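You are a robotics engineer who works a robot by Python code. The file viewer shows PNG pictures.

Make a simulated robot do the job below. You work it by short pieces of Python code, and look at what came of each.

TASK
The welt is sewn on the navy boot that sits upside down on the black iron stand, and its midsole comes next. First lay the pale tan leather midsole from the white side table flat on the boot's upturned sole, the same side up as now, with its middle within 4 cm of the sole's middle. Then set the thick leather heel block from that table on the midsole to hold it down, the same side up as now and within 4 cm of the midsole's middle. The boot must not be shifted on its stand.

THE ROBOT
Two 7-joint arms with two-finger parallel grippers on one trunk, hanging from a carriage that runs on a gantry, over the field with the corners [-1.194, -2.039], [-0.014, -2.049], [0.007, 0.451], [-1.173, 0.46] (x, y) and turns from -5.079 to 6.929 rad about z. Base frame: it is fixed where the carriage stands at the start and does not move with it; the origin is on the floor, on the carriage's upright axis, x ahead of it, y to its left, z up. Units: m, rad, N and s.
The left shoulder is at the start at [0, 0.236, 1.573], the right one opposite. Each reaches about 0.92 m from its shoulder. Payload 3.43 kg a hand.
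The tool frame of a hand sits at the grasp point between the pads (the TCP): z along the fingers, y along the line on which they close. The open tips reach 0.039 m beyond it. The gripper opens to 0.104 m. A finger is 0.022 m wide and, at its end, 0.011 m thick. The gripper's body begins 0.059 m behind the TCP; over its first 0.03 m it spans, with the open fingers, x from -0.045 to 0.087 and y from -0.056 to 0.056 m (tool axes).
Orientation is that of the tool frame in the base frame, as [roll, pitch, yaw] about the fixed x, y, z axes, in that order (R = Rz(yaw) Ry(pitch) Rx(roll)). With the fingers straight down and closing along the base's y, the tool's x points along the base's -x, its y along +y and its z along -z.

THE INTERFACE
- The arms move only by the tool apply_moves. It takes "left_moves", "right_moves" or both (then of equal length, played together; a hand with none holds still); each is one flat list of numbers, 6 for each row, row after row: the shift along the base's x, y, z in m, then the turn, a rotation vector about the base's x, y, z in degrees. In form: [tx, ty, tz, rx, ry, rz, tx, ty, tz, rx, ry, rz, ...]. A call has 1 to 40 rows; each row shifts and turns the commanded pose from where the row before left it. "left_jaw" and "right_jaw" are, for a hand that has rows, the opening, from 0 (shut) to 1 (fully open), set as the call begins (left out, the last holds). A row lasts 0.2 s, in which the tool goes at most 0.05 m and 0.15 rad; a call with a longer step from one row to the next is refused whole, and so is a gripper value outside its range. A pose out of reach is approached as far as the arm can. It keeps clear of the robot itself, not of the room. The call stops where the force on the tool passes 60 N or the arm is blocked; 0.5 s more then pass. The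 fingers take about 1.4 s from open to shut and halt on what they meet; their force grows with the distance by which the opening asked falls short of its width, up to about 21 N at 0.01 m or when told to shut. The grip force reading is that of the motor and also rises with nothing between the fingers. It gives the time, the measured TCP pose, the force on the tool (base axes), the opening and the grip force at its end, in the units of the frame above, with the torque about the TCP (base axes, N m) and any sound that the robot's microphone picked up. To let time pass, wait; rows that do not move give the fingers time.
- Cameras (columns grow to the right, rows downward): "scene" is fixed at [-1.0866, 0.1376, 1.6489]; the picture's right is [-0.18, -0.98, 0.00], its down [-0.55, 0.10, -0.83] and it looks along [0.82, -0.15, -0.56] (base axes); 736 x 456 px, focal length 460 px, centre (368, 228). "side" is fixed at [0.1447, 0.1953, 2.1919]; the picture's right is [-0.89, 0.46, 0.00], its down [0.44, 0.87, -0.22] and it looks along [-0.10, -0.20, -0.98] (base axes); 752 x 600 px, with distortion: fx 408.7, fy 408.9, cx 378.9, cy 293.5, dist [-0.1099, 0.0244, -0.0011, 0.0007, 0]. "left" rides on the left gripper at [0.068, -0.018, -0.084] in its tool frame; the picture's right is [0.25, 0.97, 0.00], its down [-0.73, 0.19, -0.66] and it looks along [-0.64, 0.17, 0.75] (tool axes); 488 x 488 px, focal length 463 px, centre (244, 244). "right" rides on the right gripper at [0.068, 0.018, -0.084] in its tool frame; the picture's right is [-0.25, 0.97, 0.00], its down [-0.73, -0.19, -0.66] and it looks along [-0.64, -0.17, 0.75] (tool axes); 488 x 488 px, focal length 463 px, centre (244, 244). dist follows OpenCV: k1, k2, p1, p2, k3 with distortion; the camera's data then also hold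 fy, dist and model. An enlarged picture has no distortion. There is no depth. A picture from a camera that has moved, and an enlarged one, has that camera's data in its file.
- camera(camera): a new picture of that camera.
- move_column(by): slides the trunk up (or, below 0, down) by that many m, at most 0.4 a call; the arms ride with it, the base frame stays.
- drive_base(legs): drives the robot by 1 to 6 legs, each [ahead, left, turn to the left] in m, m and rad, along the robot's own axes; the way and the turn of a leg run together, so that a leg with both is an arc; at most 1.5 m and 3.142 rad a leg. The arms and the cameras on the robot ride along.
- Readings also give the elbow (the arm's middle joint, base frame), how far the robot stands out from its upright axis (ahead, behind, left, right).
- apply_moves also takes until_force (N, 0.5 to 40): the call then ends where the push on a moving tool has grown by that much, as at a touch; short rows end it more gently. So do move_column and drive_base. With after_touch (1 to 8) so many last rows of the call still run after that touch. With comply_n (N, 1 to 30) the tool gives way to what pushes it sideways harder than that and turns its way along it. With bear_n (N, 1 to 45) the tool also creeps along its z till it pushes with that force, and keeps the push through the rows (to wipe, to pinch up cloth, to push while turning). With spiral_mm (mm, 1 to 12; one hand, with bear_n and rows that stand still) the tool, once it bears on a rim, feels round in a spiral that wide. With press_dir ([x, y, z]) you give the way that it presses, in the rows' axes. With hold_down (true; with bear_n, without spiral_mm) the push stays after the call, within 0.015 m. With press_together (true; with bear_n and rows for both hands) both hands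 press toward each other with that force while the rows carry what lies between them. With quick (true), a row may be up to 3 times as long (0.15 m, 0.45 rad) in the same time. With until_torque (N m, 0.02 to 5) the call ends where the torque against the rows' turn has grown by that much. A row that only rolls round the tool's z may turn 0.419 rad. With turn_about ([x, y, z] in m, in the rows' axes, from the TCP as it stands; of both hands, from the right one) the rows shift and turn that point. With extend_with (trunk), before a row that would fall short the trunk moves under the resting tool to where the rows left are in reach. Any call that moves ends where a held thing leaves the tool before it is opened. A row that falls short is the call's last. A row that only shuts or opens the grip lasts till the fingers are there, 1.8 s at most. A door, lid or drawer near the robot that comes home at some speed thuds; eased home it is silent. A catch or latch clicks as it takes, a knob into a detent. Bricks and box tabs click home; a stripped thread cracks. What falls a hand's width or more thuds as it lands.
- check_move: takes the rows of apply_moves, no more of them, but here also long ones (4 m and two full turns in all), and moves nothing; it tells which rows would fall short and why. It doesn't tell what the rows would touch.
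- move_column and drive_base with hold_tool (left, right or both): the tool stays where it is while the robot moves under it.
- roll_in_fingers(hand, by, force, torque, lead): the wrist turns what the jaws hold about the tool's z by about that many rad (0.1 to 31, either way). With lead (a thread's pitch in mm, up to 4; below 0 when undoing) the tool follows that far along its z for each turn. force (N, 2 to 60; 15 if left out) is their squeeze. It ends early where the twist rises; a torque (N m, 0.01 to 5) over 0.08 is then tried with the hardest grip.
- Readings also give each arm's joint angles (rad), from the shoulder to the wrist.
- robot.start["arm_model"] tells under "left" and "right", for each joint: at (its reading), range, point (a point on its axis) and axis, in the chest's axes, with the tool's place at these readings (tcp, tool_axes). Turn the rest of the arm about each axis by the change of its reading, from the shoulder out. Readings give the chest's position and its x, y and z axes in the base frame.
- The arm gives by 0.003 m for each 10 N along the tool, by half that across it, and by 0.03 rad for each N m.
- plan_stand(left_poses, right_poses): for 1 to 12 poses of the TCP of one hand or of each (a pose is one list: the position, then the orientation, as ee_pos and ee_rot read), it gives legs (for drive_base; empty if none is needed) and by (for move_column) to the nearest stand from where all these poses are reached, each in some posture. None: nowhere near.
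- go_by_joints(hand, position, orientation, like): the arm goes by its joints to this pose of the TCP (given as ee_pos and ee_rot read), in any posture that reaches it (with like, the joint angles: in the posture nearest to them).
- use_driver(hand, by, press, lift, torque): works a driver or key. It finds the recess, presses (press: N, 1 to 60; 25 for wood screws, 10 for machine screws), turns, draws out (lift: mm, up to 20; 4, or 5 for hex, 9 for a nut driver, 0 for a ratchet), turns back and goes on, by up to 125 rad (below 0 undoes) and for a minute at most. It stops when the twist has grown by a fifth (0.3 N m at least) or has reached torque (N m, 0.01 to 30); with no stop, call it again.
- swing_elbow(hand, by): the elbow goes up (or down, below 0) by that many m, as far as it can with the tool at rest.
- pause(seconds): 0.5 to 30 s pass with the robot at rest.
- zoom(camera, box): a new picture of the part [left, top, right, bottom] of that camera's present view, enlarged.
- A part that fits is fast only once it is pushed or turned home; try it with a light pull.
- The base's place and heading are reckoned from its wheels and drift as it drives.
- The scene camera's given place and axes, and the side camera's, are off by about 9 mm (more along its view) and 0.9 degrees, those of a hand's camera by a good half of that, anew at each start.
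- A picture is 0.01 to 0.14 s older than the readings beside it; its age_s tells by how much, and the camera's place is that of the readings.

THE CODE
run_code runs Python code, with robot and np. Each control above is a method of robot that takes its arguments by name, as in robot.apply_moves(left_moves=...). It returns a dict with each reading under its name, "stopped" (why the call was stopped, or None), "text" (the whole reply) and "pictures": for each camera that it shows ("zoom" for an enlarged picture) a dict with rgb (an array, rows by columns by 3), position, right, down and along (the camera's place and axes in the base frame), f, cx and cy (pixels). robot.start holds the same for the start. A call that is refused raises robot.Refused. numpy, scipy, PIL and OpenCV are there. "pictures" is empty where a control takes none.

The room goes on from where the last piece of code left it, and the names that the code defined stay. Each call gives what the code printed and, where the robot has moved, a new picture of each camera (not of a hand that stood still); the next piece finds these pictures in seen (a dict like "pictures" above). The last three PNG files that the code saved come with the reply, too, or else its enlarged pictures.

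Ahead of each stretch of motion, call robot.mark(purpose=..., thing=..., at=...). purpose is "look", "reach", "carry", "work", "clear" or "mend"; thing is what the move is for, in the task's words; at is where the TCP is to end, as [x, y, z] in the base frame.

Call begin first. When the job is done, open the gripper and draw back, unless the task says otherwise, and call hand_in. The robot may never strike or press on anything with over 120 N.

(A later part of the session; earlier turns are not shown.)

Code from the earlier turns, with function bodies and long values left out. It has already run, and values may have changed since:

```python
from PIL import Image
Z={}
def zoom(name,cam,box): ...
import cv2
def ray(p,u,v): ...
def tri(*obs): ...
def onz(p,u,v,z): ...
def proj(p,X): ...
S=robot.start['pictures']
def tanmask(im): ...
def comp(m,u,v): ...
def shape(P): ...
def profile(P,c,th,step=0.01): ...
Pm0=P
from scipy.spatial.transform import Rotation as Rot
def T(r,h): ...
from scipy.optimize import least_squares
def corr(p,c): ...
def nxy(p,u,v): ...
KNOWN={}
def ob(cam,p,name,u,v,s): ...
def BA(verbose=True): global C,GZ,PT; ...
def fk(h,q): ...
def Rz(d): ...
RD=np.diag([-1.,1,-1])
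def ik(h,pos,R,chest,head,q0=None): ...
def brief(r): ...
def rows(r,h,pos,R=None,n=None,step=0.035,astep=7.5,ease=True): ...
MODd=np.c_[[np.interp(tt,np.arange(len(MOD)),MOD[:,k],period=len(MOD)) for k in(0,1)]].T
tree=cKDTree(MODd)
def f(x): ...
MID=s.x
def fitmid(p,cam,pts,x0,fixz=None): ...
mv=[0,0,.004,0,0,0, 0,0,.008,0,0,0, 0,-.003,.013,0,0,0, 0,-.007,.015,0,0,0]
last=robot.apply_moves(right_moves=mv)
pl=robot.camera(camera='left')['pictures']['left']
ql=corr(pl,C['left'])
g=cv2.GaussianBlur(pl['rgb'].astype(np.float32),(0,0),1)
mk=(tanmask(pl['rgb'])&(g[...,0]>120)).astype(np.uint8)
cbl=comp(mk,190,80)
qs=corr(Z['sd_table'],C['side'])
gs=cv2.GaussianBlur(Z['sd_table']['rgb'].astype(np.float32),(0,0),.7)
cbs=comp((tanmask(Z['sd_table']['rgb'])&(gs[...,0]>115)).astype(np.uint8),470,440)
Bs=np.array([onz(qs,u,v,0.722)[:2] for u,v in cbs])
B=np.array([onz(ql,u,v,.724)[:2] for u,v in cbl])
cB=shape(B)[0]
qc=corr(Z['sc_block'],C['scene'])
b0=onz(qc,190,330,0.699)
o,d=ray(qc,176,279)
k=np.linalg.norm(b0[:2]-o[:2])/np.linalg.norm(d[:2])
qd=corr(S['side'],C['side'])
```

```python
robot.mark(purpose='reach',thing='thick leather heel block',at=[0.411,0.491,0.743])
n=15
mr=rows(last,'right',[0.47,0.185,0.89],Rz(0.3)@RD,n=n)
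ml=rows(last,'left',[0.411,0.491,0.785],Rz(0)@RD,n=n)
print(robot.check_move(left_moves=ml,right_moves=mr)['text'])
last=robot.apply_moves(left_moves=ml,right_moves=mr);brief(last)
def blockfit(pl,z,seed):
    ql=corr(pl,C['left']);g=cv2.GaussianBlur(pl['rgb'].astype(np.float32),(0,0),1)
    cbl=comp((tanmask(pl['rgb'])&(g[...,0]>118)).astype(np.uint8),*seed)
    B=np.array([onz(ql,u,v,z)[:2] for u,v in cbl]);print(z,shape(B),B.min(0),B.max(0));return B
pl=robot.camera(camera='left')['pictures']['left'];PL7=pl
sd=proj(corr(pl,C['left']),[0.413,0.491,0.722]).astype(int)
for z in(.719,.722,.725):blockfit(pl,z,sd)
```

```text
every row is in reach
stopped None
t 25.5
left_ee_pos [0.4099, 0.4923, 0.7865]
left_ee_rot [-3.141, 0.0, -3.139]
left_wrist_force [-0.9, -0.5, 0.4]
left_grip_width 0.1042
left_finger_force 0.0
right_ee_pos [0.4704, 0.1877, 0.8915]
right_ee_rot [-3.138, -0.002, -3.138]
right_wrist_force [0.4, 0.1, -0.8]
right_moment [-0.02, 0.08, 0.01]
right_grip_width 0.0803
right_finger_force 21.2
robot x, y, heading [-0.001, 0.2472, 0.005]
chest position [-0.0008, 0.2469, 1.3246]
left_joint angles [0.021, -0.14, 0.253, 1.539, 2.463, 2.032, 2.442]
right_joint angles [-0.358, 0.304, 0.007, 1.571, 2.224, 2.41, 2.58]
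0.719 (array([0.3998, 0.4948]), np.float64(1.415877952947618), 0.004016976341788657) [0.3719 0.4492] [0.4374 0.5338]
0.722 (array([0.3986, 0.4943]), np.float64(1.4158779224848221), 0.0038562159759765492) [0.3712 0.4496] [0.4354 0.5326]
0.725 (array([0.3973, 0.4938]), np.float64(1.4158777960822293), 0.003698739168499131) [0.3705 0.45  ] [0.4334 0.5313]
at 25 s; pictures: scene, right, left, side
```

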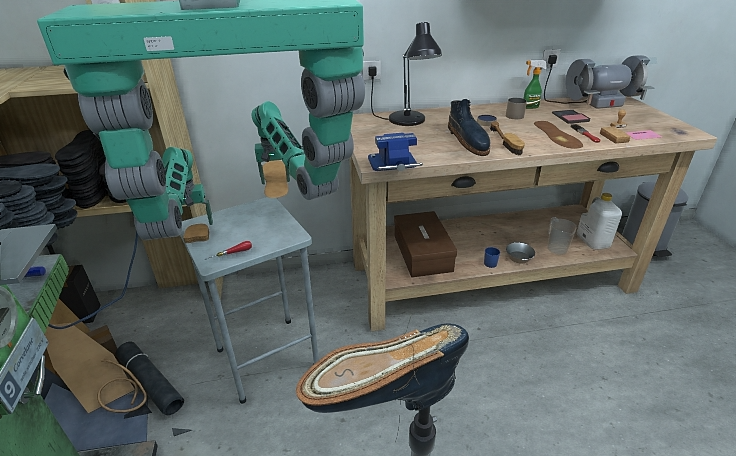

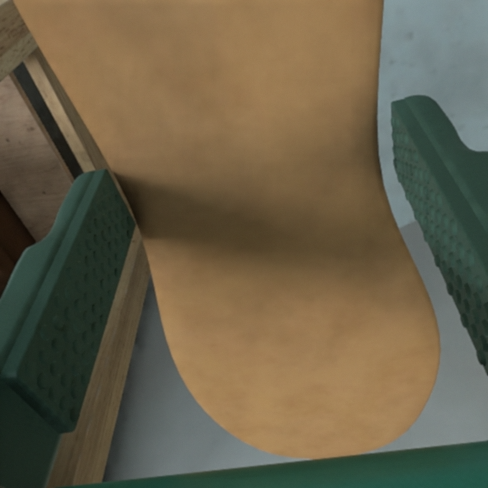

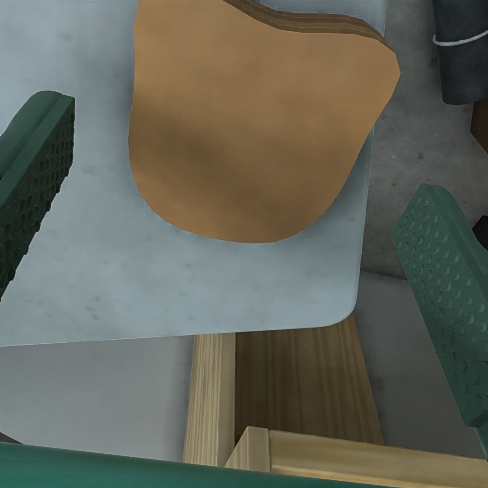

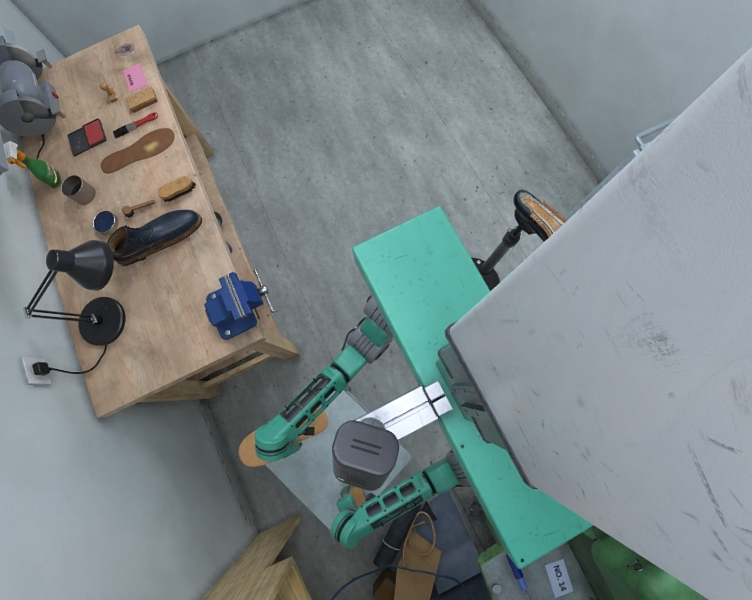

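```python
def blockfit(pl,z,seed):
    ql=corr(pl,C['left']);cbl=comp(tanmask(pl['rgb']),*seed)
    B=np.array([onz(ql,u,v,z)[:2] for u,v in cbl]);print(z,shape(B),B.min(0),B.max(0));return B
B7=blockfit(PL7,.722,(250,120))
ml=rows(last,'left',[0.4105,0.4918,0.744],None,n=3,ease=False)
last=robot.apply_moves(left_moves=ml,until_force=5);brief(last)
pl=robot.camera(camera='left')['pictures']['left'];B8=blockfit(pl,.722,(250,200))
if not last['stopped'] and abs(B8.max(0)-B7.max(0)).max()<0.005:
    last=robot.apply_moves(left_moves=[0]*6,left_jaw=0.62);brief(last)
```

```text
0.722 (array([0.4125, 0.4918]), np.float64(2.944509769170097), 0.006445222255026922) [0.3677 0.4496] [0.4598 0.5327]
stopped None
t 27.5
left_ee_pos [0.4112, 0.4922, 0.7437]
left_ee_rot [-3.141, 0.0, -3.139]
left_wrist_force [-0.1, -0.9, -0.1]
left_grip_width 0.1042
left_finger_force 0.0
right_ee_pos [0.4705, 0.1878, 0.8915]
right_ee_rot [-3.138, -0.002, -3.138]
right_wrist_force [0.7, 0.9, -1.5]
right_moment [0.03, 0.03, 0.04]
right_grip_width 0.0803
right_finger_force 20.8
robot x, y, heading [-0.001, 0.2472, 0.005]
chest position [-0.0008, 0.2469, 1.3246]
left_joint angles [0.019, -0.096, 0.19, 1.452, 2.541, 1.878, 2.524]
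right_joint angles [-0.358, 0.304, 0.007, 1.571, 2.224, 2.41, 2.58]
0.722 (array([0.4087, 0.4919]), np.float64(0.01820011459441885), 0.006689584068627096) [0.3638 0.4503] [0.4575 0.5336]
stopped None
t 28.7
left_ee_pos [0.4113, 0.4922, 0.7435]
left_ee_rot [-3.141, 0.0, -3.139]
left_wrist_force [-0.1, 0.2, 0.1]
left_grip_width 0.0828
left_finger_force 21.0
right_ee_pos [0.4706, 0.1878, 0.8916]
right_ee_rot [-3.138, -0.002, -3.138]
right_wrist_force [-0.8, 0.4, -1.1]
right_moment [0.01, 0.05, -0.03]
right_grip_width 0.0803
right_finger_force 21.2
robot x, y, heading [-0.001, 0.2472, 0.005]
chest position [-0.0007, 0.2469, 1.3246]
left_joint angles [0.019, -0.096, 0.188, 1.454, 2.543, 1.876, 2.524]
right_joint angles [-0.358, 0.304, 0.007, 1.571, 2.224, 2.41, 2.58]
at 29 s; pictures: scene, left, side
```

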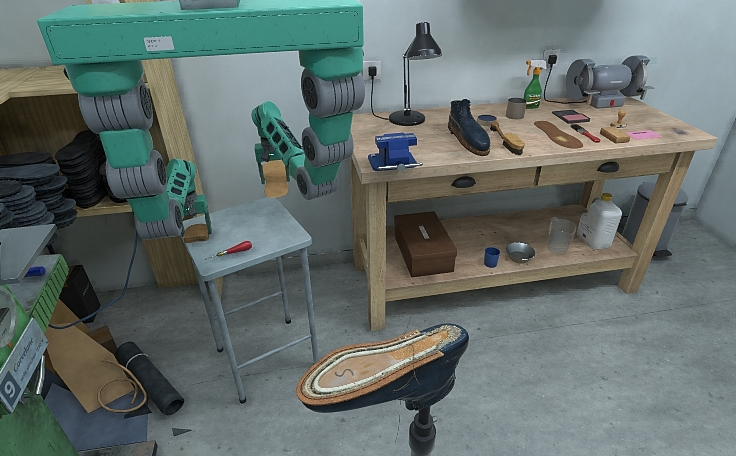

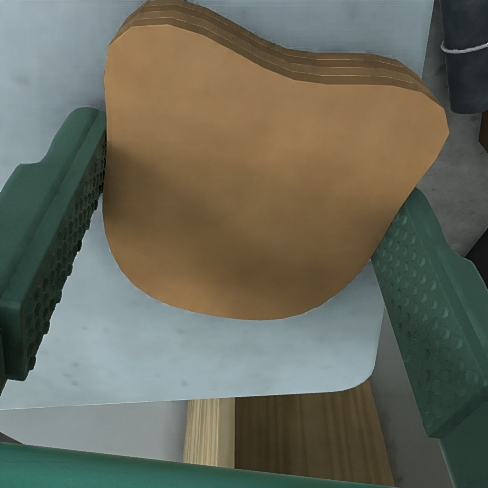

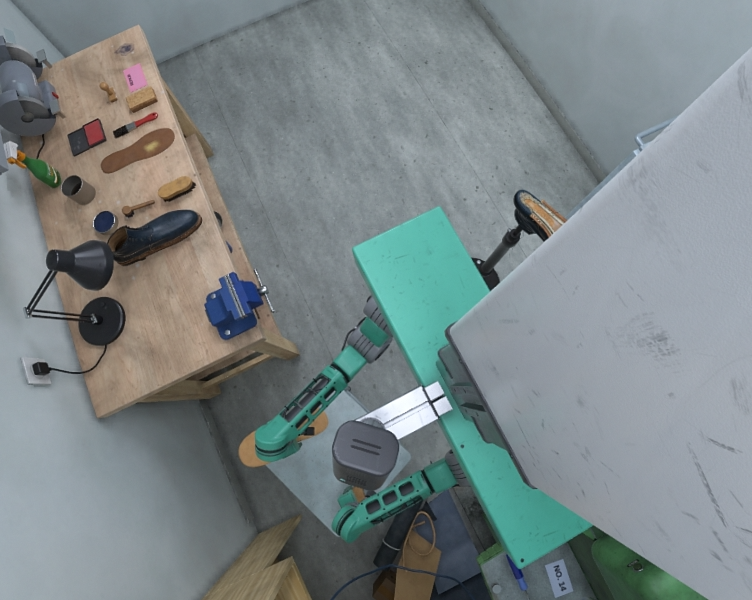

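```python
P8=dict(seen);r8=last
robot.mark(purpose='carry',thing='thick leather heel block',at=[0.42,0.46,1.16])
ml=[0,0,.012,0,0,0, 0,0,.025,0,0,0, .003,-.008,.032,0,0,0, .003,-.01,.032,0,0,0, .003,-.009,.03,0,0,0, 0,-.005,.016,0,0,0]
last=robot.apply_moves(left_moves=ml);print(last['stopped'],last['left_grip_width'],last['left_wrist_force'])
if not last['stopped']:
    last=robot.move_column(by=0.27);brief(last)
# refine the fixed cameras with the midsole's first place, measured by the hand camera
for nm,sv in(('mA',(-.12,0)),('mB',(.11,0))):
    def place(x,z):
        e=np.array([np.cos(x[2]),np.sin(x[2])]);return np.r_[x[:2]+sv[0]*e,z]
    KNOWN[nm]=place(MID,.7035)
    c0,th0,_=shape(Pm0);ob('side',Z['sd_table'],nm,*proj(Z['sd_table'],place(np.r_[c0,th0],.688)),1.5)
    ob('scene',Z['sc_mid'],nm,*proj(corr(Z['sc_mid'],C['scene']),place(np.array([0.4866,0.2826,1.5666]),.702)),3)
BA()
sole_sd=[(100,135),(112,113),(135,101),(160,106),(190,122),(225,147),(262,168),(300,190),(350,228),(400,270),(450,308),(500,352),(545,405),(578,460),(591,500),(583,528),(560,545),(525,548),(470,535),(410,510),(365,482),(330,440),(305,395),(280,350),(250,318),(215,285),(184,258),(160,228),(135,190),(112,158)]
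qb=corr(Z['sd_boot'],C['side']);zs=PT['w1'][2]
SO=np.array([onz(qb,u,v,zs)[:2] for u,v in sole_sd]);cS,thS,_=shape(SO);eS=np.array([np.cos(thS),np.sin(thS)])
print(cS,np.degrees(thS),((SO-cS)@eS).min(),((SO-cS)@eS).max(),zs)
print(robot.plan_stand(left_poses=[[-0.55,0.0,1.08,np.pi,0,np.radians(-75)]],right_poses=[[-0.54,-0.035,1.05,np.pi,0,np.radians(-75)]])['text'])
```

```text
None 0.0828 [0.4, -0.1, -1.3]
stopped None
t 34.5
left_ee_pos [0.419, 0.4597, 1.16]
left_ee_rot [-3.141, 0.0, -3.139]
left_wrist_force [-0.3, 0.1, -0.7]
left_grip_width 0.0828
left_finger_force 20.7
right_ee_pos [0.4697, 0.1875, 1.1614]
right_ee_rot [-3.14, -0.001, -3.134]
right_wrist_force [0.5, 0.5, -2.2]
right_moment [-0.03, 0.02, 0.0]
right_grip_width 0.0803
right_finger_force 21.0
robot x, y, heading [-0.001, 0.2472, 0.005]
chest position [-0.0014, 0.2471, 1.5916]
left_joint angles [-0.061, -0.175, 0.459, 1.618, 2.197, 2.445, 2.26]
right_joint angles [-0.358, 0.302, 0.007, 1.574, 2.218, 2.417, 2.574]
scene [0.3211 0.0433 1.2072] [ 0.0014 -0.0027  0.009 ]
side [ 0.0921 -0.7541 -0.0924] [-0.0008 -0.0014 -0.0007]
left [ 0.2524  0.2502 -0.0994] [-0.0031 -0.0058 -0.0022]
right [ 0.1697 -0.1703 -0.0373] [ 0.0007 -0.0018  0.0016]
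{'S1': [-0.5618, 0.1004, 1.014], 'S2': [-0.5737, 0.0722, 1.0143], 'awl': [0.2547, 0.4573, 0.7015], 'b1': [0.3718, 0.4543, 0.7234], 'b2': [0.3727, 0.5337, 0.7234], 'bench': [1.0635, -0.133, 0.8695], 'brass': [0.2666, 0.4053, 0.7059], 'd1': [-0.5058, -0.0571, 1.0149], 'tc1': [0.3062, 0.0899, 0.6976], 'tc2': [0.655, 0.22, 0.6974], 'tc3': [0.5177, 0.5806, 0.6975], 'w1': [-0.4971, -0.0603, 1.014], 'w2': [-0.5648, -0.0893, 1.0171]} {'blocktop': np.float64(0.723381526033392), 'table': np.float64(0.6975181621720965)}
[('scene', 'd1', [2.1, -0.3]), ('side', 'd1', [0.4, 1.5])]
[-0.555   0.0208] 104.32755361869417 -0.17721809320281875 0.15241734878065485 1.0139899275084463
legs: [[-0.525, 0.0, 0.0]]
by: 0.0
at 34 s; pictures: scene, right, left, side
```

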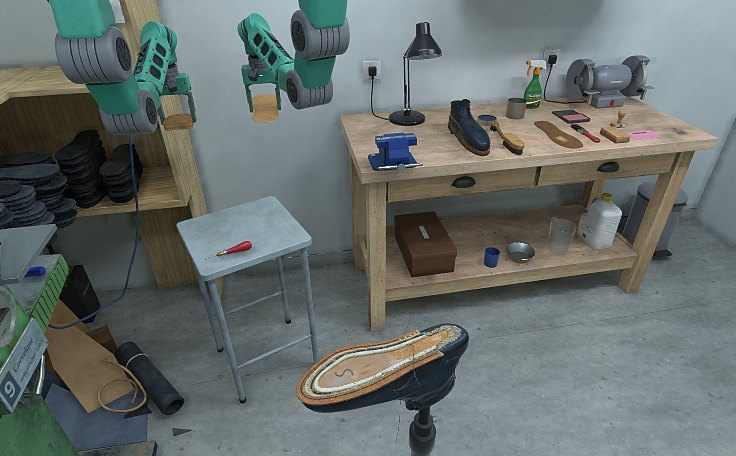

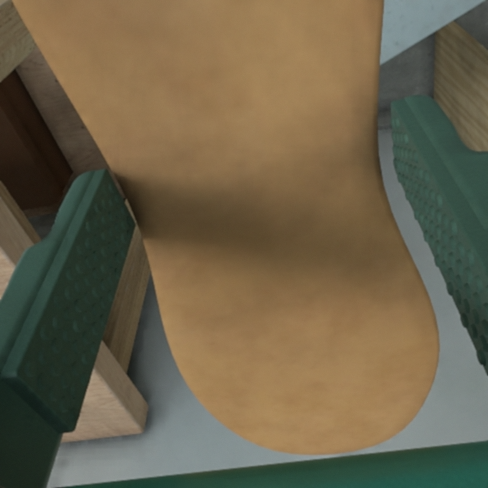

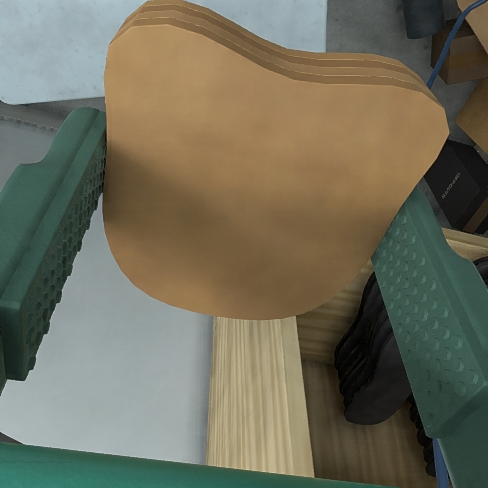

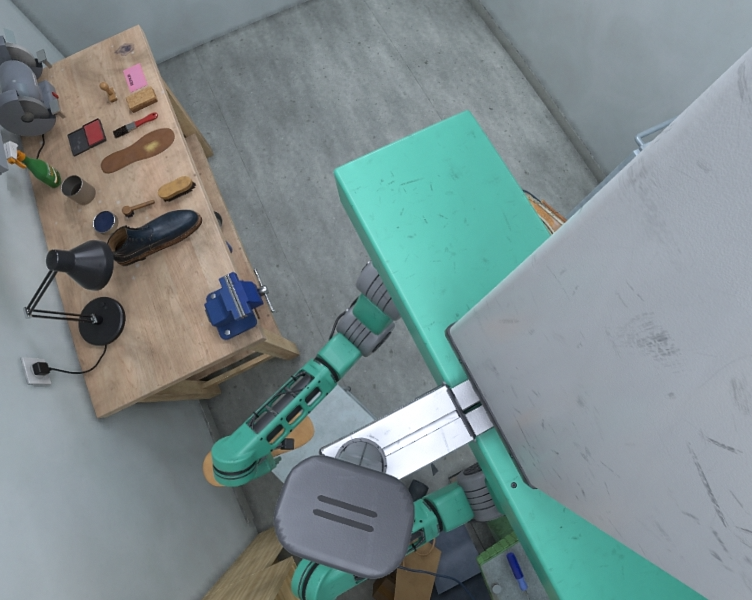

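```python
P9=dict(seen);r9=last
goal=cS-0.049*eS
x0,y0,h0=last['robot x, y, heading'];t,_=T(last,'right')
R2=lambda a:np.array([[np.cos(a),-np.sin(a)],[np.sin(a),np.cos(a)]])
hb=R2(-h0)@(t[:2]-[x0,y0]);H=thS;stand=goal-R2(H)@hb
d=(stand-[x0,y0])/2;dth=(H-h0)/2;legs=[]
for k in range(2):
    v=R2(-(h0+dth*(k+.5)))@d/(np.sin(dth/2)/(dth/2));legs.append([float(v[0]),float(v[1]),float(dth)])
print(stand,legs)
robot.mark(purpose='carry',thing='pale tan leather midsole',at=[float(goal[0]),float(goal[1]),1.055])
last=robot.drive_base(legs=legs);print(last['text'])
```

```text
[-0.4866 -0.4978] [[-0.3961594553527716, -0.23436992785109698, 0.9079296555985691], [-0.42852593308399806, 0.16803898899012054, 0.9079296555985691]]
t: 39.7
left_ee_pos: [-0.798, -0.1281, 1.1618]
left_ee_rot: [3.141, 0.0, -1.338]
left_wrist_force: [0.2, 0.3, -0.4]
left_moment: [-0.03, -0.02, 0.02]
left_grip_width: 0.0828
left_finger_force: 21.2
left_joint angles: [-0.061, -0.175, 0.461, 1.618, 2.196, 2.449, 2.257]
left_elbow: [-0.7358, -0.4916, 1.291]
right_ee_pos: [-0.5458, -0.0177, 1.1619]
right_ee_rot: [-3.137, 0.005, -1.343]
right_wrist_force: [0.3, 0.5, -0.9]
right_moment: [-0.04, 0.0, 0.0]
right_grip_width: 0.0803
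right_finger_force: 20.5
right_joint angles: [-0.36, 0.3, 0.007, 1.578, 2.217, 2.414, 2.587]
right_elbow: [-0.34, -0.328, 1.2955]
trunk travel left (down, up): [-0.605, 0.035]
robot x, y, heading: [-0.4981, -0.4867, 1.8]
stands out: [0.531, 0.096, 0.311, 0.327]
chest position: [-0.4954, -0.4894, 1.5909]
chest axes: [[-0.2309, 0.973, 0.0001], [-0.973, -0.2309, -0.0002], [-0.0001, -0.0001, 1.0]]
at 40 s; pictures: scene, right, left, side
```

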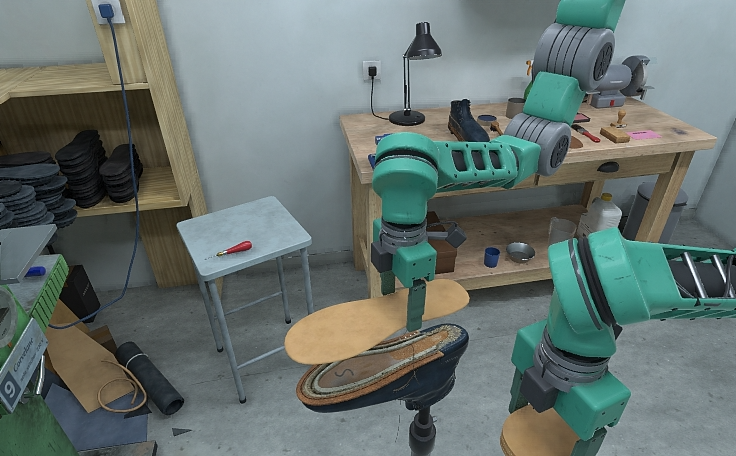

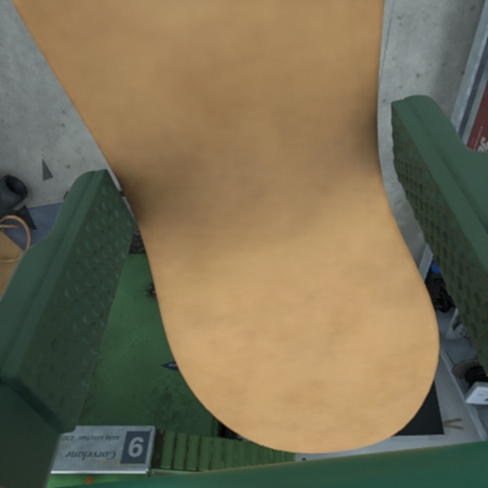

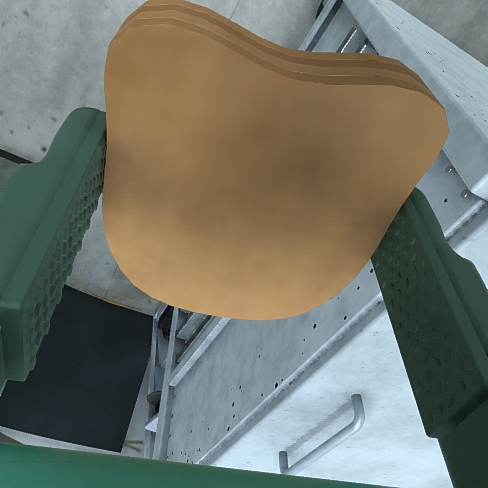

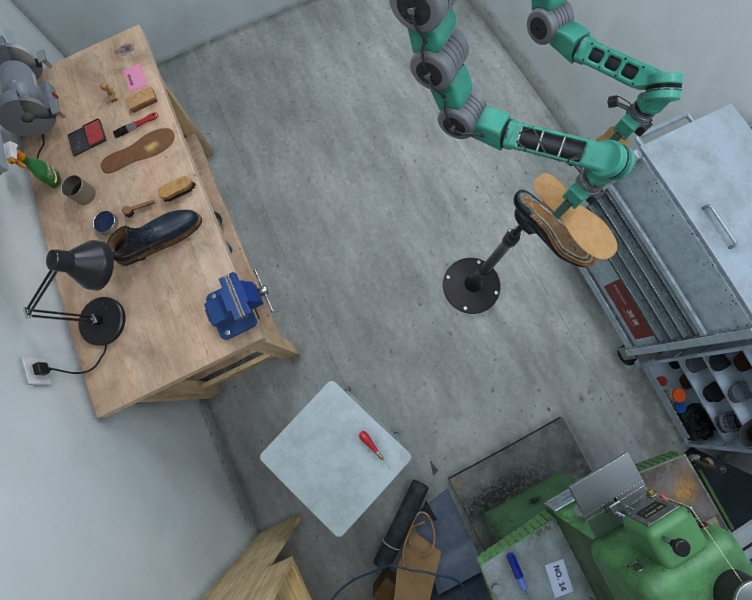

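```python
P10=dict(seen);r10=last
a=zoom('sc_h','scene',[275,265,495,425]);b=zoom('sd_h','side',[500,165,635,275])
from scipy.spatial import ConvexHull
def fit3(views,x0,prior=1.0):
    Ds=[]
    for cam,p,pts in views:
        q=corr(p,C[cam]);Ds.append((q['position'],np.array([ray(q,u,v)[1] for u,v in pts])))
    def f(x):
        R=Rot.from_euler('xyz',x[3:]).as_matrix();out=[]
        for o,D in Ds:
            ol=R.T@(o-x[:3]);Dl=D@R;X=ol+Dl*(-ol[2]/Dl[:,2])[:,None];out.append(tree.query(X[:,:2])[0])
        return np.concatenate(out)
    x=np.array(x0,float)
    for fs in(.01,.003,.001):
        s=least_squares(f,x,x_scale=[.01]*3+[.05]*3,loss='cauchy',f_scale=fs);x=s.x
    print('fit',x[:3],np.degrees(x[3:]),'med',np.median(s.fun));return x
def palemask(im,th):
    g=cv2.GaussianBlur(im.astype(np.float32),(0,0),1)
    m=(tanmask(im)&(g[...,1]>th)).astype(np.uint8)
    return cv2.morphologyEx(m,cv2.MORPH_OPEN,cv2.getStructuringElement(cv2.MORPH_ELLIPSE,(21,21)))
ca=comp(palemask(a['rgb'],95),200,200);cb_=comp(palemask(b['rgb'],125),520,400)
t,R=T(last,'right');x0=[*(t+R@[-.044,0,.034]),0,0,thS]
print('by odometry',x0[:3])
F=fit3([('scene',a,ca[::4]),('side',b,cb_[::4])],x0)
def draw(p,cam,x,name,extra=None):
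    q=corr(p,C[cam]);im=p['rgb'].copy();R=Rot.from_euler('xyz',x[3:]).as_matrix()
    for m in MODd[::60]:cv2.circle(im,tuple(proj(q,x[:3]+R@np.r_[m,0]).round().astype(int).tolist()),1,(255,0,0),-1)
    for m in SO:cv2.circle(im,tuple(proj(q,np.r_[m,zs]).round().astype(int).tolist()),2,(0,255,0),-1)
    Image.fromarray(im).save(name+'.png')
draw(a,'scene',F,'sc_h');draw(b,'side',F,'sd_h')
```

```text
sc_h (456, 736, 3) {'position': array([-1.0866,  0.1376,  1.6489]), 'right': array([-0.1808, -0.9835,  0.    ]), 'down': array([-0.5482,  0.1008, -0.8303]), 'along': array([ 0.8166, -0.1501, -0.5574]), 'f': 1311.0, 'cx': 319.6, 'cy': -105.4, 'age_s': 0.02}
sd_h (599, 752, 3) {'position': array([0.1447, 0.1953, 2.1919]), 'right': array([-0.8899,  0.4561,  0.    ]), 'down': array([ 0.4448,  0.8679, -0.221 ]), 'along': array([-0.1008, -0.1967, -0.9753]), 'f': 2083.5, 'cx': -622.9, 'cy': 691.2, 'age_s': 0.045}
by odometry [np.float64(-0.5556227292701381), np.float64(0.025363655962517745), np.float64(1.1281207826492756)]
fit [-0.5593  0.0287  1.1241] [ -1.1661   1.1092 102.6011] med 0.00043062619141400653
at 40 s; pictures: sc_h.png, sd_h.png
```

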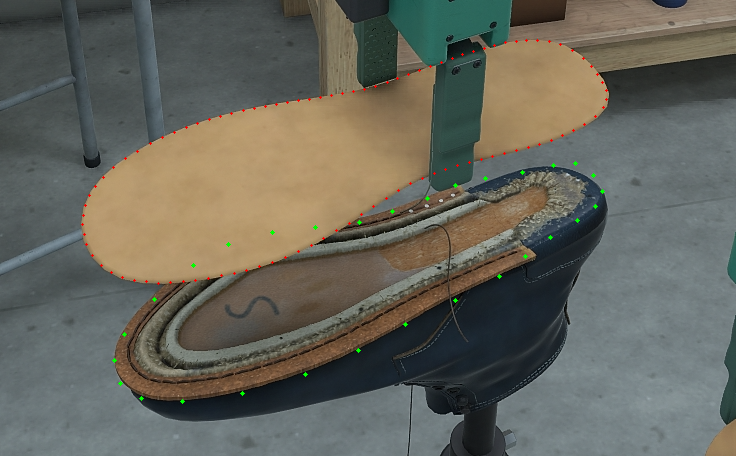

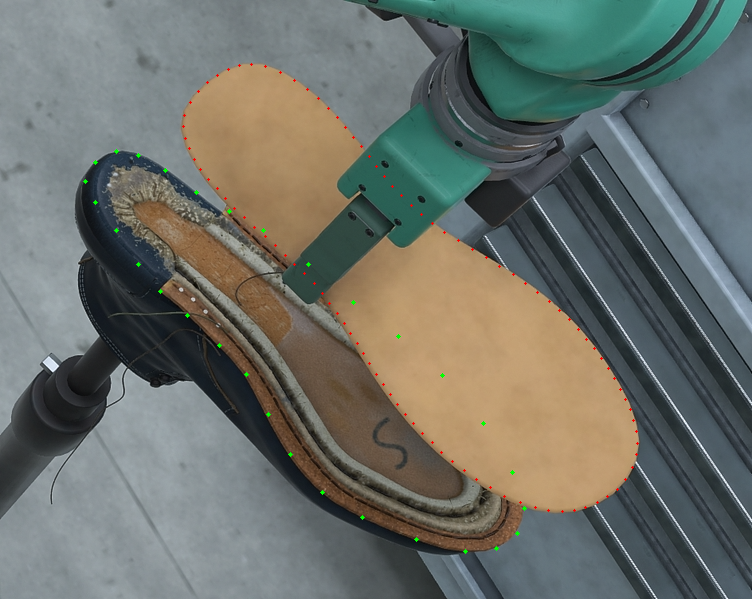

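```python
TG=np.array([-0.5535,0.0185,1.020,0,0,np.radians(104.8)])
t,R=T(last,'right');ny=np.array([-np.sin(thS),np.cos(thS),0])
dR=Rot.from_rotvec(np.array([0,0,TG[5]-F[5]])-ny*np.radians(1.2)).as_matrix()
off=R@[-.044,0,.034]
goal=t+(TG[:3]-F[:3])-(dR@off-off)
print(goal)
robot.mark(purpose='carry',thing='pale tan leather midsole',at=[float(x) for x in goal])
last=robot.apply_moves(right_moves=rows(last,'right',goal+[0,0,.016],dR@R,n=6));brief(last)
a=zoom('sc_h','scene',[275,285,495,425]);b=zoom('sd_h','side',[500,165,635,275])
a0,b0=a['rgb'].copy(),b['rgb'].copy()
x0=TG+[0,0,.016,0,0,0];sp=x0[:3]+0.07*np.r_[eS,0]
ca=comp(palemask(a['rgb'],110),*proj(corr(a,C['scene']),sp).astype(int));cb_=comp(palemask(b['rgb'],140),*proj(corr(b,C['side']),sp).astype(int))
F2=fit3([('scene',a,ca[::4]),('side',b,cb_[::4])],x0)
draw(a,'scene',F2,'sc_h');draw(b,'side',F2,'sd_h')
```

```text
[-0.5382 -0.0281  1.0569]
stopped None
t 41.5
left_ee_pos [-0.7974, -0.1294, 1.1613]
left_ee_rot [3.141, 0.0, -1.338]
left_wrist_force [0.2, 0.4, 0.0]
left_grip_width 0.0828
left_finger_force 20.7
right_ee_pos [-0.5394, -0.0286, 1.0731]
right_ee_rot [-3.141, 0.023, -1.311]
right_wrist_force [0.4, 0.1, -1.5]
right_moment [-0.05, 0.01, 0.0]
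right_grip_width 0.0803
right_finger_force 21.1
robot x, y, heading [-0.4982, -0.4872, 1.802]
chest position [-0.4962, -0.4913, 1.5912]
left_joint angles [-0.061, -0.175, 0.461, 1.618, 2.196, 2.449, 2.257]
right_joint angles [-0.361, 0.258, -0.082, 1.506, 2.449, 2.04, 2.791]
sc_h (456, 736, 3) {'position': array([-1.0866,  0.1376,  1.6489]), 'right': array([-0.1808, -0.9835,  0.    ]), 'down': array([-0.5482,  0.1008, -0.8303]), 'along': array([ 0.8166, -0.1501, -0.5574]), 'f': 1498.3, 'cx': 312.6, 'cy': -185.7, 'age_s': 0.047}
sd_h (599, 752, 3) {'position': array([0.1447, 0.1953, 2.1919]), 'right': array([-0.8899,  0.4561,  0.    ]), 'down': array([ 0.4448,  0.8679, -0.221 ]), 'along': array([-0.1008, -0.1967, -0.9753]), 'f': 2083.5, 'cx': -622.9, 'cy': 691.2, 'age_s': 0.038}
fit [-0.5537  0.0175  1.0354] [ -1.3481  -0.3204 104.7504] med 0.0005208655986349832
at 42 s; pictures: scene, right, side, sc_h.png, sd_h.png
```

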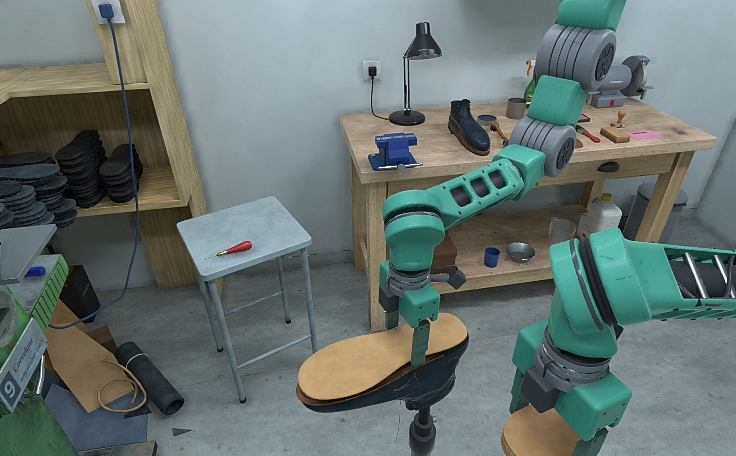

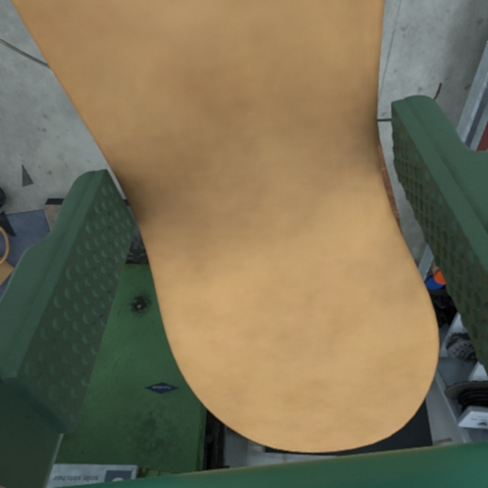

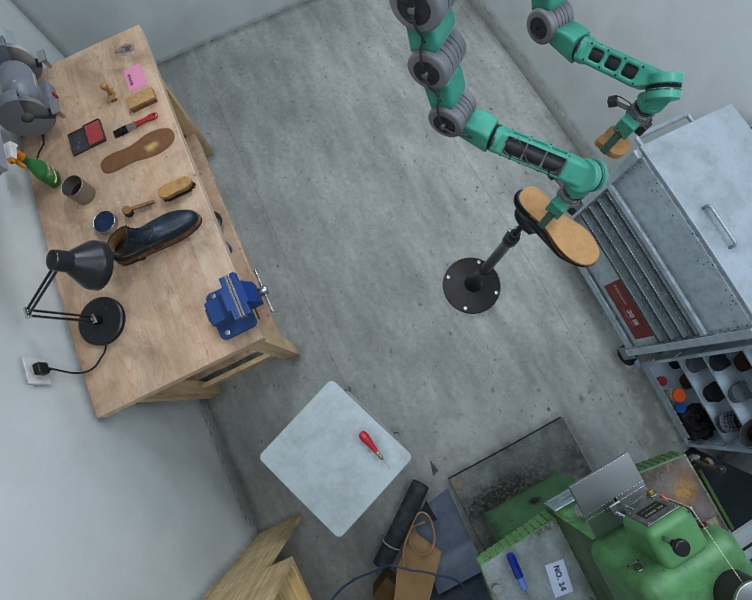

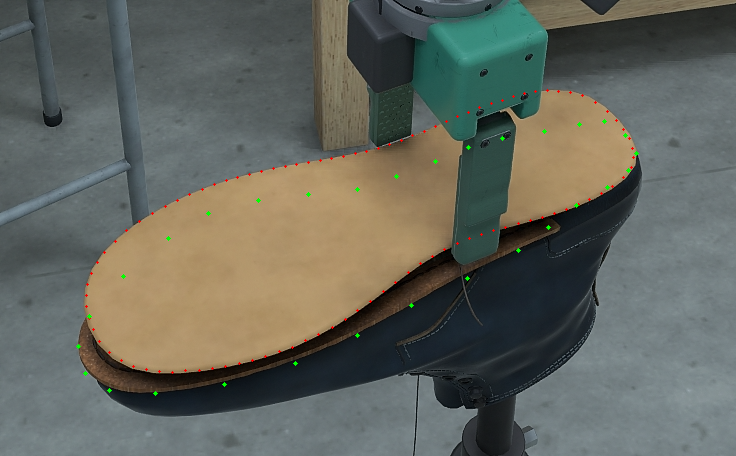

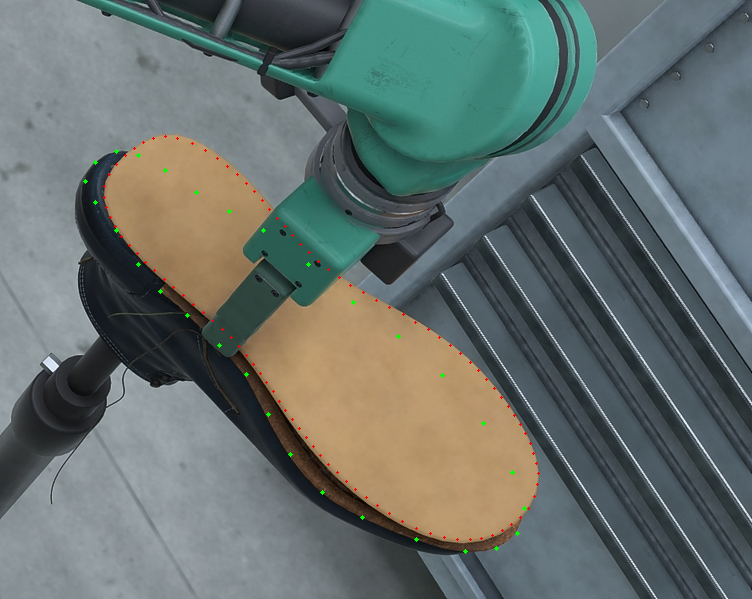

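```python
mv=[.0005,.0012,-.004,0,0,0]*2+[0,0,-.0015,0,0,0]*14
last=robot.apply_moves(right_moves=mv,until_force=3);print(last['text'])
a=zoom('sc_h','scene',[275,285,495,425]);b=zoom('sd_h','side',[500,165,635,275])
```

```text
t: 43.6
left_ee_pos: [-0.7974, -0.1294, 1.1613]
left_ee_rot: [3.141, 0.0, -1.338]
left_wrist_force: [0.5, -0.4, -0.1]
left_moment: [-0.02, 0.0, 0.0]
left_grip_width: 0.0828
left_finger_force: 20.8
left_joint angles: [-0.061, -0.175, 0.461, 1.618, 2.196, 2.449, 2.257]
left_elbow: [-0.7345, -0.4906, 1.2867]
right_ee_pos: [-0.5382, -0.0261, 1.0602]
right_ee_rot: [-3.141, 0.023, -1.311]
right_wrist_force: [0.6, -0.3, 0.7]
right_moment: [-0.09, -0.02, -0.04]
right_grip_width: 0.0803
right_finger_force: 21.0
right_joint angles: [-0.354, 0.271, -0.094, 1.471, 2.475, 1.991, 2.812]
right_elbow: [-0.3278, -0.3451, 1.2829]
right joints allow a turn about the tool's z of: [0.175, -5.76]
trunk travel left (down, up): [-0.605, 0.035]
robot x, y, heading: [-0.4982, -0.4872, 1.802]
stands out: [0.51, 0.096, 0.311, 0.327]
chest position: [-0.4962, -0.4913, 1.5912]
chest axes: [[-0.2313, 0.9729, -0.0001], [-0.9729, -0.2313, 0.0], [0.0, 0.0, 1.0]]
stopped in row 8 (right hand): the force on the tool changed by as much as was asked; the commanded pose now lies on the row's line, as far along as the tool got
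sc_h (456, 736, 3) {'position': array([-1.0866,  0.1376,  1.6489]), 'right': array([-0.1808, -0.9835,  0.    ]), 'down': array([-0.5482,  0.1008, -0.8303]), 'along': array([ 0.8166, -0.1501, -0.5574]), 'f': 1498.3, 'cx': 312.6, 'cy': -185.7, 'age_s': 0.048}
sd_h (599, 752, 3) {'position': array([0.1447, 0.1953, 2.1919]), 'right': array([-0.8899,  0.4561,  0.    ]), 'down': array([ 0.4448,  0.8679, -0.221 ]), 'along': array([-0.1008, -0.1967, -0.9753]), 'f': 2083.5, 'cx': -622.9, 'cy': 691.2, 'age_s': 0.039}
at 44 s; pictures: scene, right, side, sc_h.png, sd_h.png
```

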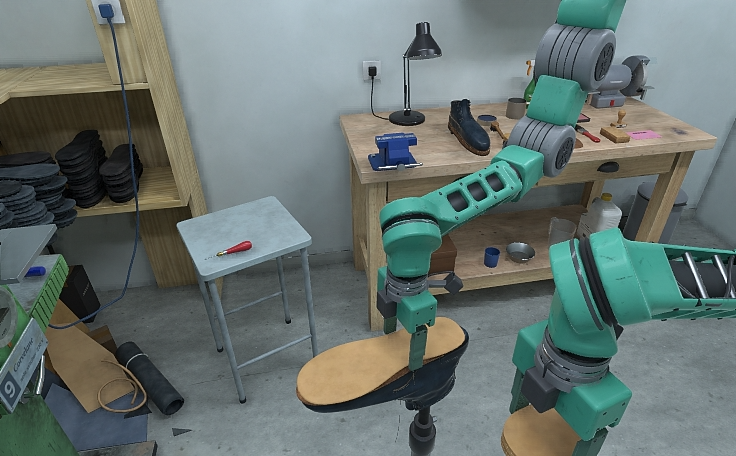

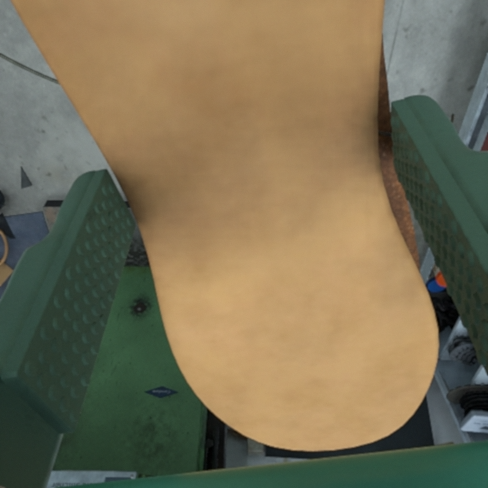

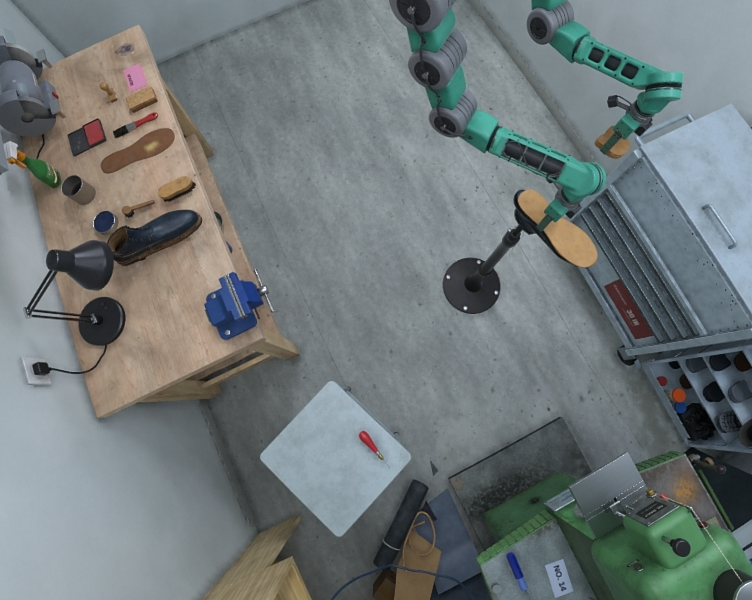

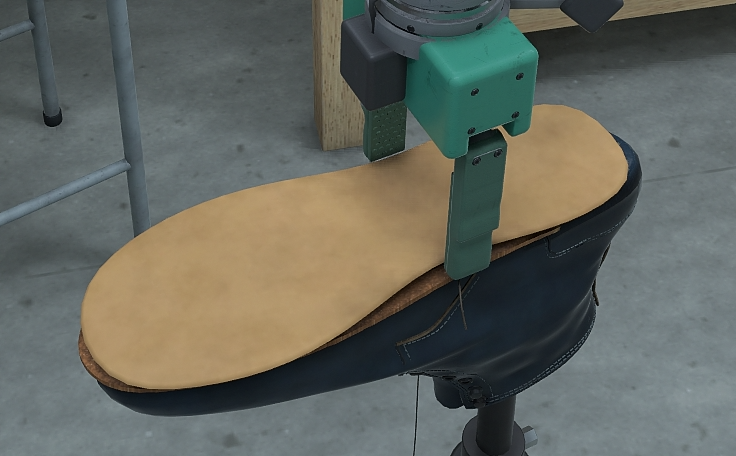

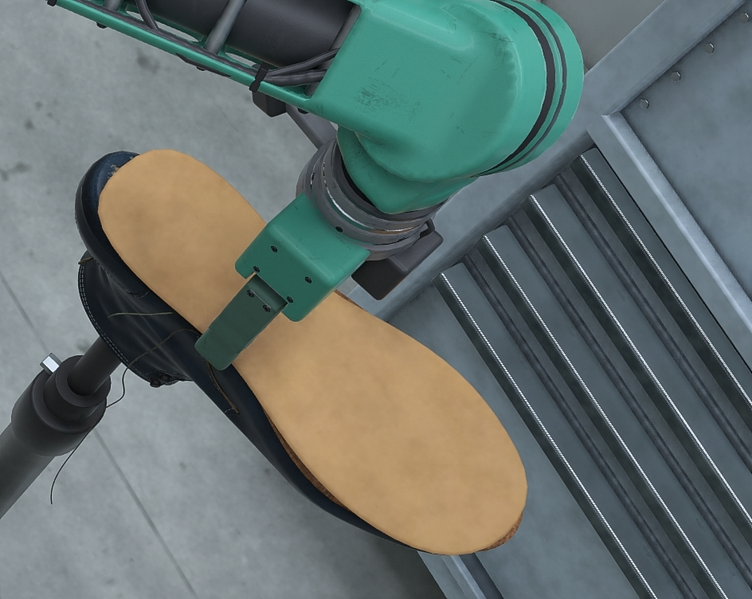

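```python
t,R=T(last,'right');midc=t+R@np.array([-.040,0,.034]);zpl=0.7435+(t[2]-0.738)+0.005
rgt=np.array([0.973,0.231,0]);park=t+0.27*rgt+[0,0,0.11]
robot.mark(purpose='clear',thing='pale tan leather midsole',at=[float(x) for x in park])
last=robot.apply_moves(right_moves=[0]*6,right_jaw=1.0);print(last['right_grip_width'],last['stopped'])
last=robot.apply_moves(right_moves=[0,0,.015,0,0,0, .004,.001,.025,0,0,0, .016,.004,.025,0,0,0]);print(last['stopped'])
robot.mark(purpose='carry',thing='thick leather heel block',at=[float(midc[0]),float(midc[1]),float(zpl)])
n=11
ml=np.array(rows(last,'left',[midc[0],midc[1],zpl+0.02],Rz(104.8)@RD,n=n)).reshape(n,6)
w=np.array([0,.2,.4,.6,.8,1,1.2,1.4,1.6,1.8,1.4]);ml[:,2]=ml[:,2].sum()*w/w.sum();ml=[float(x) for x in ml.ravel()]
mr=rows(last,'right',park,None,n=n-2)+[0.]*12
ck=robot.check_move(left_moves=ml,right_moves=mr)['text'];print(ck)
if 'every row is in reach' in ck:
    last=robot.apply_moves(left_moves=ml,right_moves=mr);brief(last)
print(midc,zpl)
a=zoom('sc_h','scene',[275,285,495,425]);b=zoom('sd_h','side',[500,165,635,275])
```

```text
0.1039 None
None
left hand would fall short: row 10, 11 (row 10: joint 7 at its end (1 is at the shoulder); short by 0.007 m and 0.0 rad; the last pose is in reach with the trunk moved by -0.35 m; with extend_with the robot looks for a place from which the rows are in reach)
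[-0.5487  0.0133  1.0271] 1.0707
sc_h (456, 736, 3) {'position': array([-1.0866,  0.1376,  1.6489]), 'right': array([-0.1808, -0.9835,  0.    ]), 'down': array([-0.5482,  0.1008, -0.8303]), 'along': array([ 0.8166, -0.1501, -0.5574]), 'f': 1498.3, 'cx': 312.6, 'cy': -185.7, 'age_s': 0.038}
sd_h (599, 752, 3) {'position': array([0.1447, 0.1953, 2.1919]), 'right': array([-0.8899,  0.4561,  0.    ]), 'down': array([ 0.4448,  0.8679, -0.221 ]), 'along': array([-0.1008, -0.1967, -0.9753]), 'f': 2083.5, 'cx': -622.9, 'cy': 691.2, 'age_s': 0.03}
at 46 s; pictures: scene, right, side, sc_h.png, sd_h.png
```

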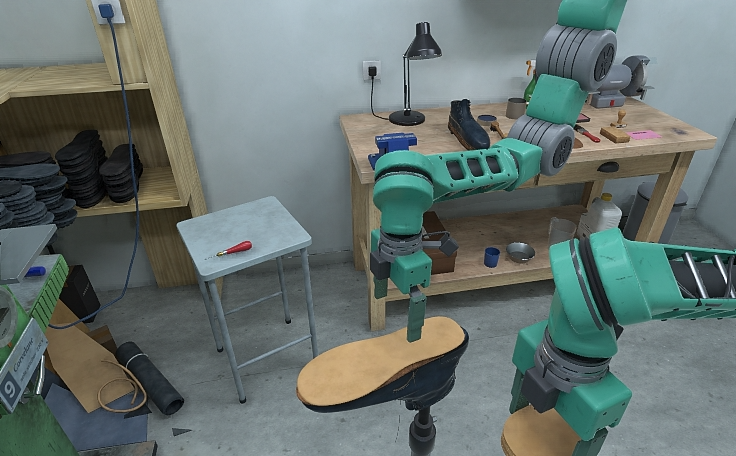

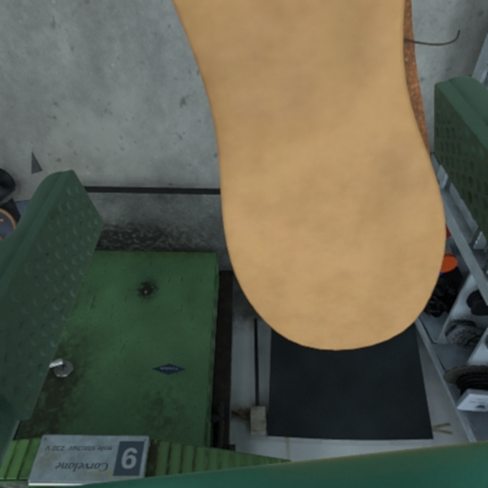

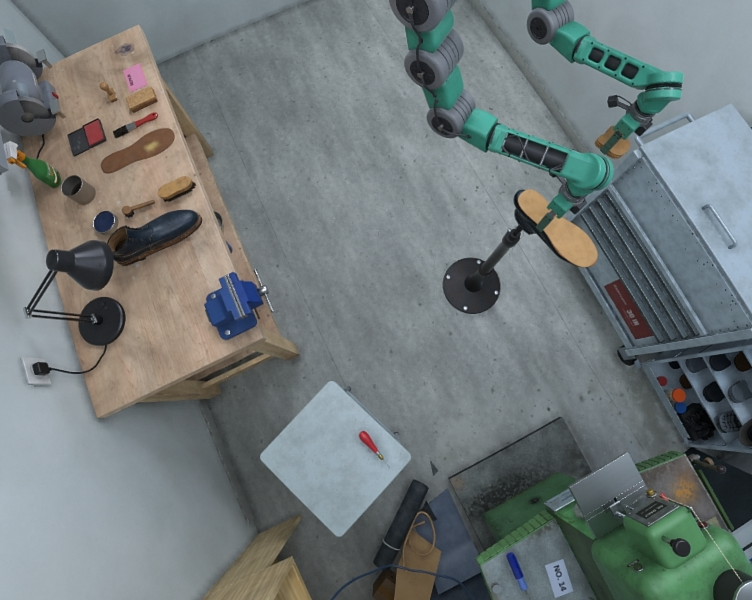

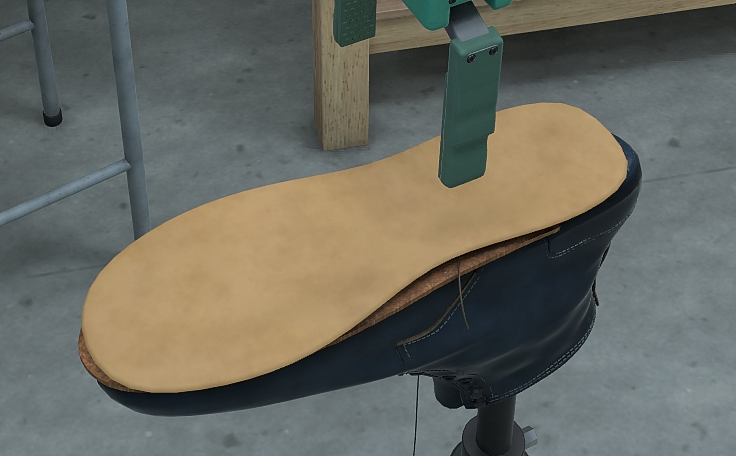

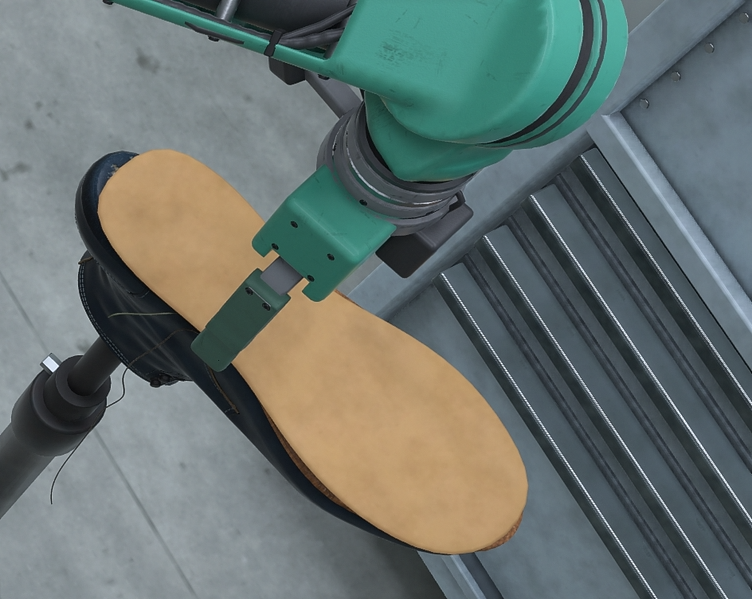

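```python
P12=dict(seen)
p=P12['right'];cc=comp(palemask(p['rgb'],115),330,200);cc=cc[cc[:,1]>12]
M5=fitmid(p,'right',cc[::4],[midc[0],midc[1],thS,1.027])
Z12=(a,b)
ml=np.array(rows(last,'left',[midc[0],midc[1],zpl+0.018],Rz(86)@RD,n=n)).reshape(n,6)
ml[:,2]=ml[:,2].sum()*w/w.sum();ml=[float(x) for x in ml.ravel()]
ck=robot.check_move(left_moves=ml+[0,0,-.025,0,0,0],right_moves=mr+[0]*6)['text'];print(ck)
if 'every row is in reach' in ck:
    last=robot.apply_moves(left_moves=ml,right_moves=mr);brief(last)
    a=zoom('sc_h','scene',[275,285,495,425]);b=zoom('sd_h','side',[500,165,635,275])
```

```text
[-0.5502  0.0159  1.8341  1.0249] 105.0861381313061 med 0.00023243011396174433 rms 0.00036614379277705454
every row is in reach
stopped None
t 48.3
left_ee_pos [-0.5491, 0.0117, 1.0876]
left_ee_rot [3.14, -0.003, -1.64]
left_wrist_force [-1.1, 0.6, -0.1]
left_grip_width 0.0828
left_finger_force 20.6
right_ee_pos [-0.277, 0.037, 1.172]
right_ee_rot [-3.139, 0.023, -1.304]
right_wrist_force [-0.4, 0.4, -0.2]
right_moment [0.0, -0.01, 0.0]
right_grip_width 0.1039
right_finger_force 0.1
robot x, y, heading [-0.4982, -0.4872, 1.802]
chest position [-0.4963, -0.4913, 1.5912]
left_joint angles [-0.541, 0.534, 0.099, 0.922, 2.532, 1.895, 2.773]
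right_joint angles [0.213, 0.147, 0.122, 1.667, 2.183, 2.47, 1.932]
sc_h (456, 736, 3) {'position': array([-1.0866,  0.1376,  1.6489]), 'right': array([-0.1808, -0.9835,  0.    ]), 'down': array([-0.5482,  0.1008, -0.8303]), 'along': array([ 0.8166, -0.1501, -0.5574]), 'f': 1498.3, 'cx': 312.6, 'cy': -185.7, 'age_s': 0.044}
sd_h (599, 752, 3) {'position': array([0.1447, 0.1953, 2.1919]), 'right': array([-0.8899,  0.4561,  0.    ]), 'down': array([ 0.4448,  0.8679, -0.221 ]), 'along': array([-0.1008, -0.1967, -0.9753]), 'f': 2083.5, 'cx': -622.9, 'cy': 691.2, 'age_s': 0.035}
at 48 s; pictures: scene, right, left, side, sc_h.png, sd_h.png
```

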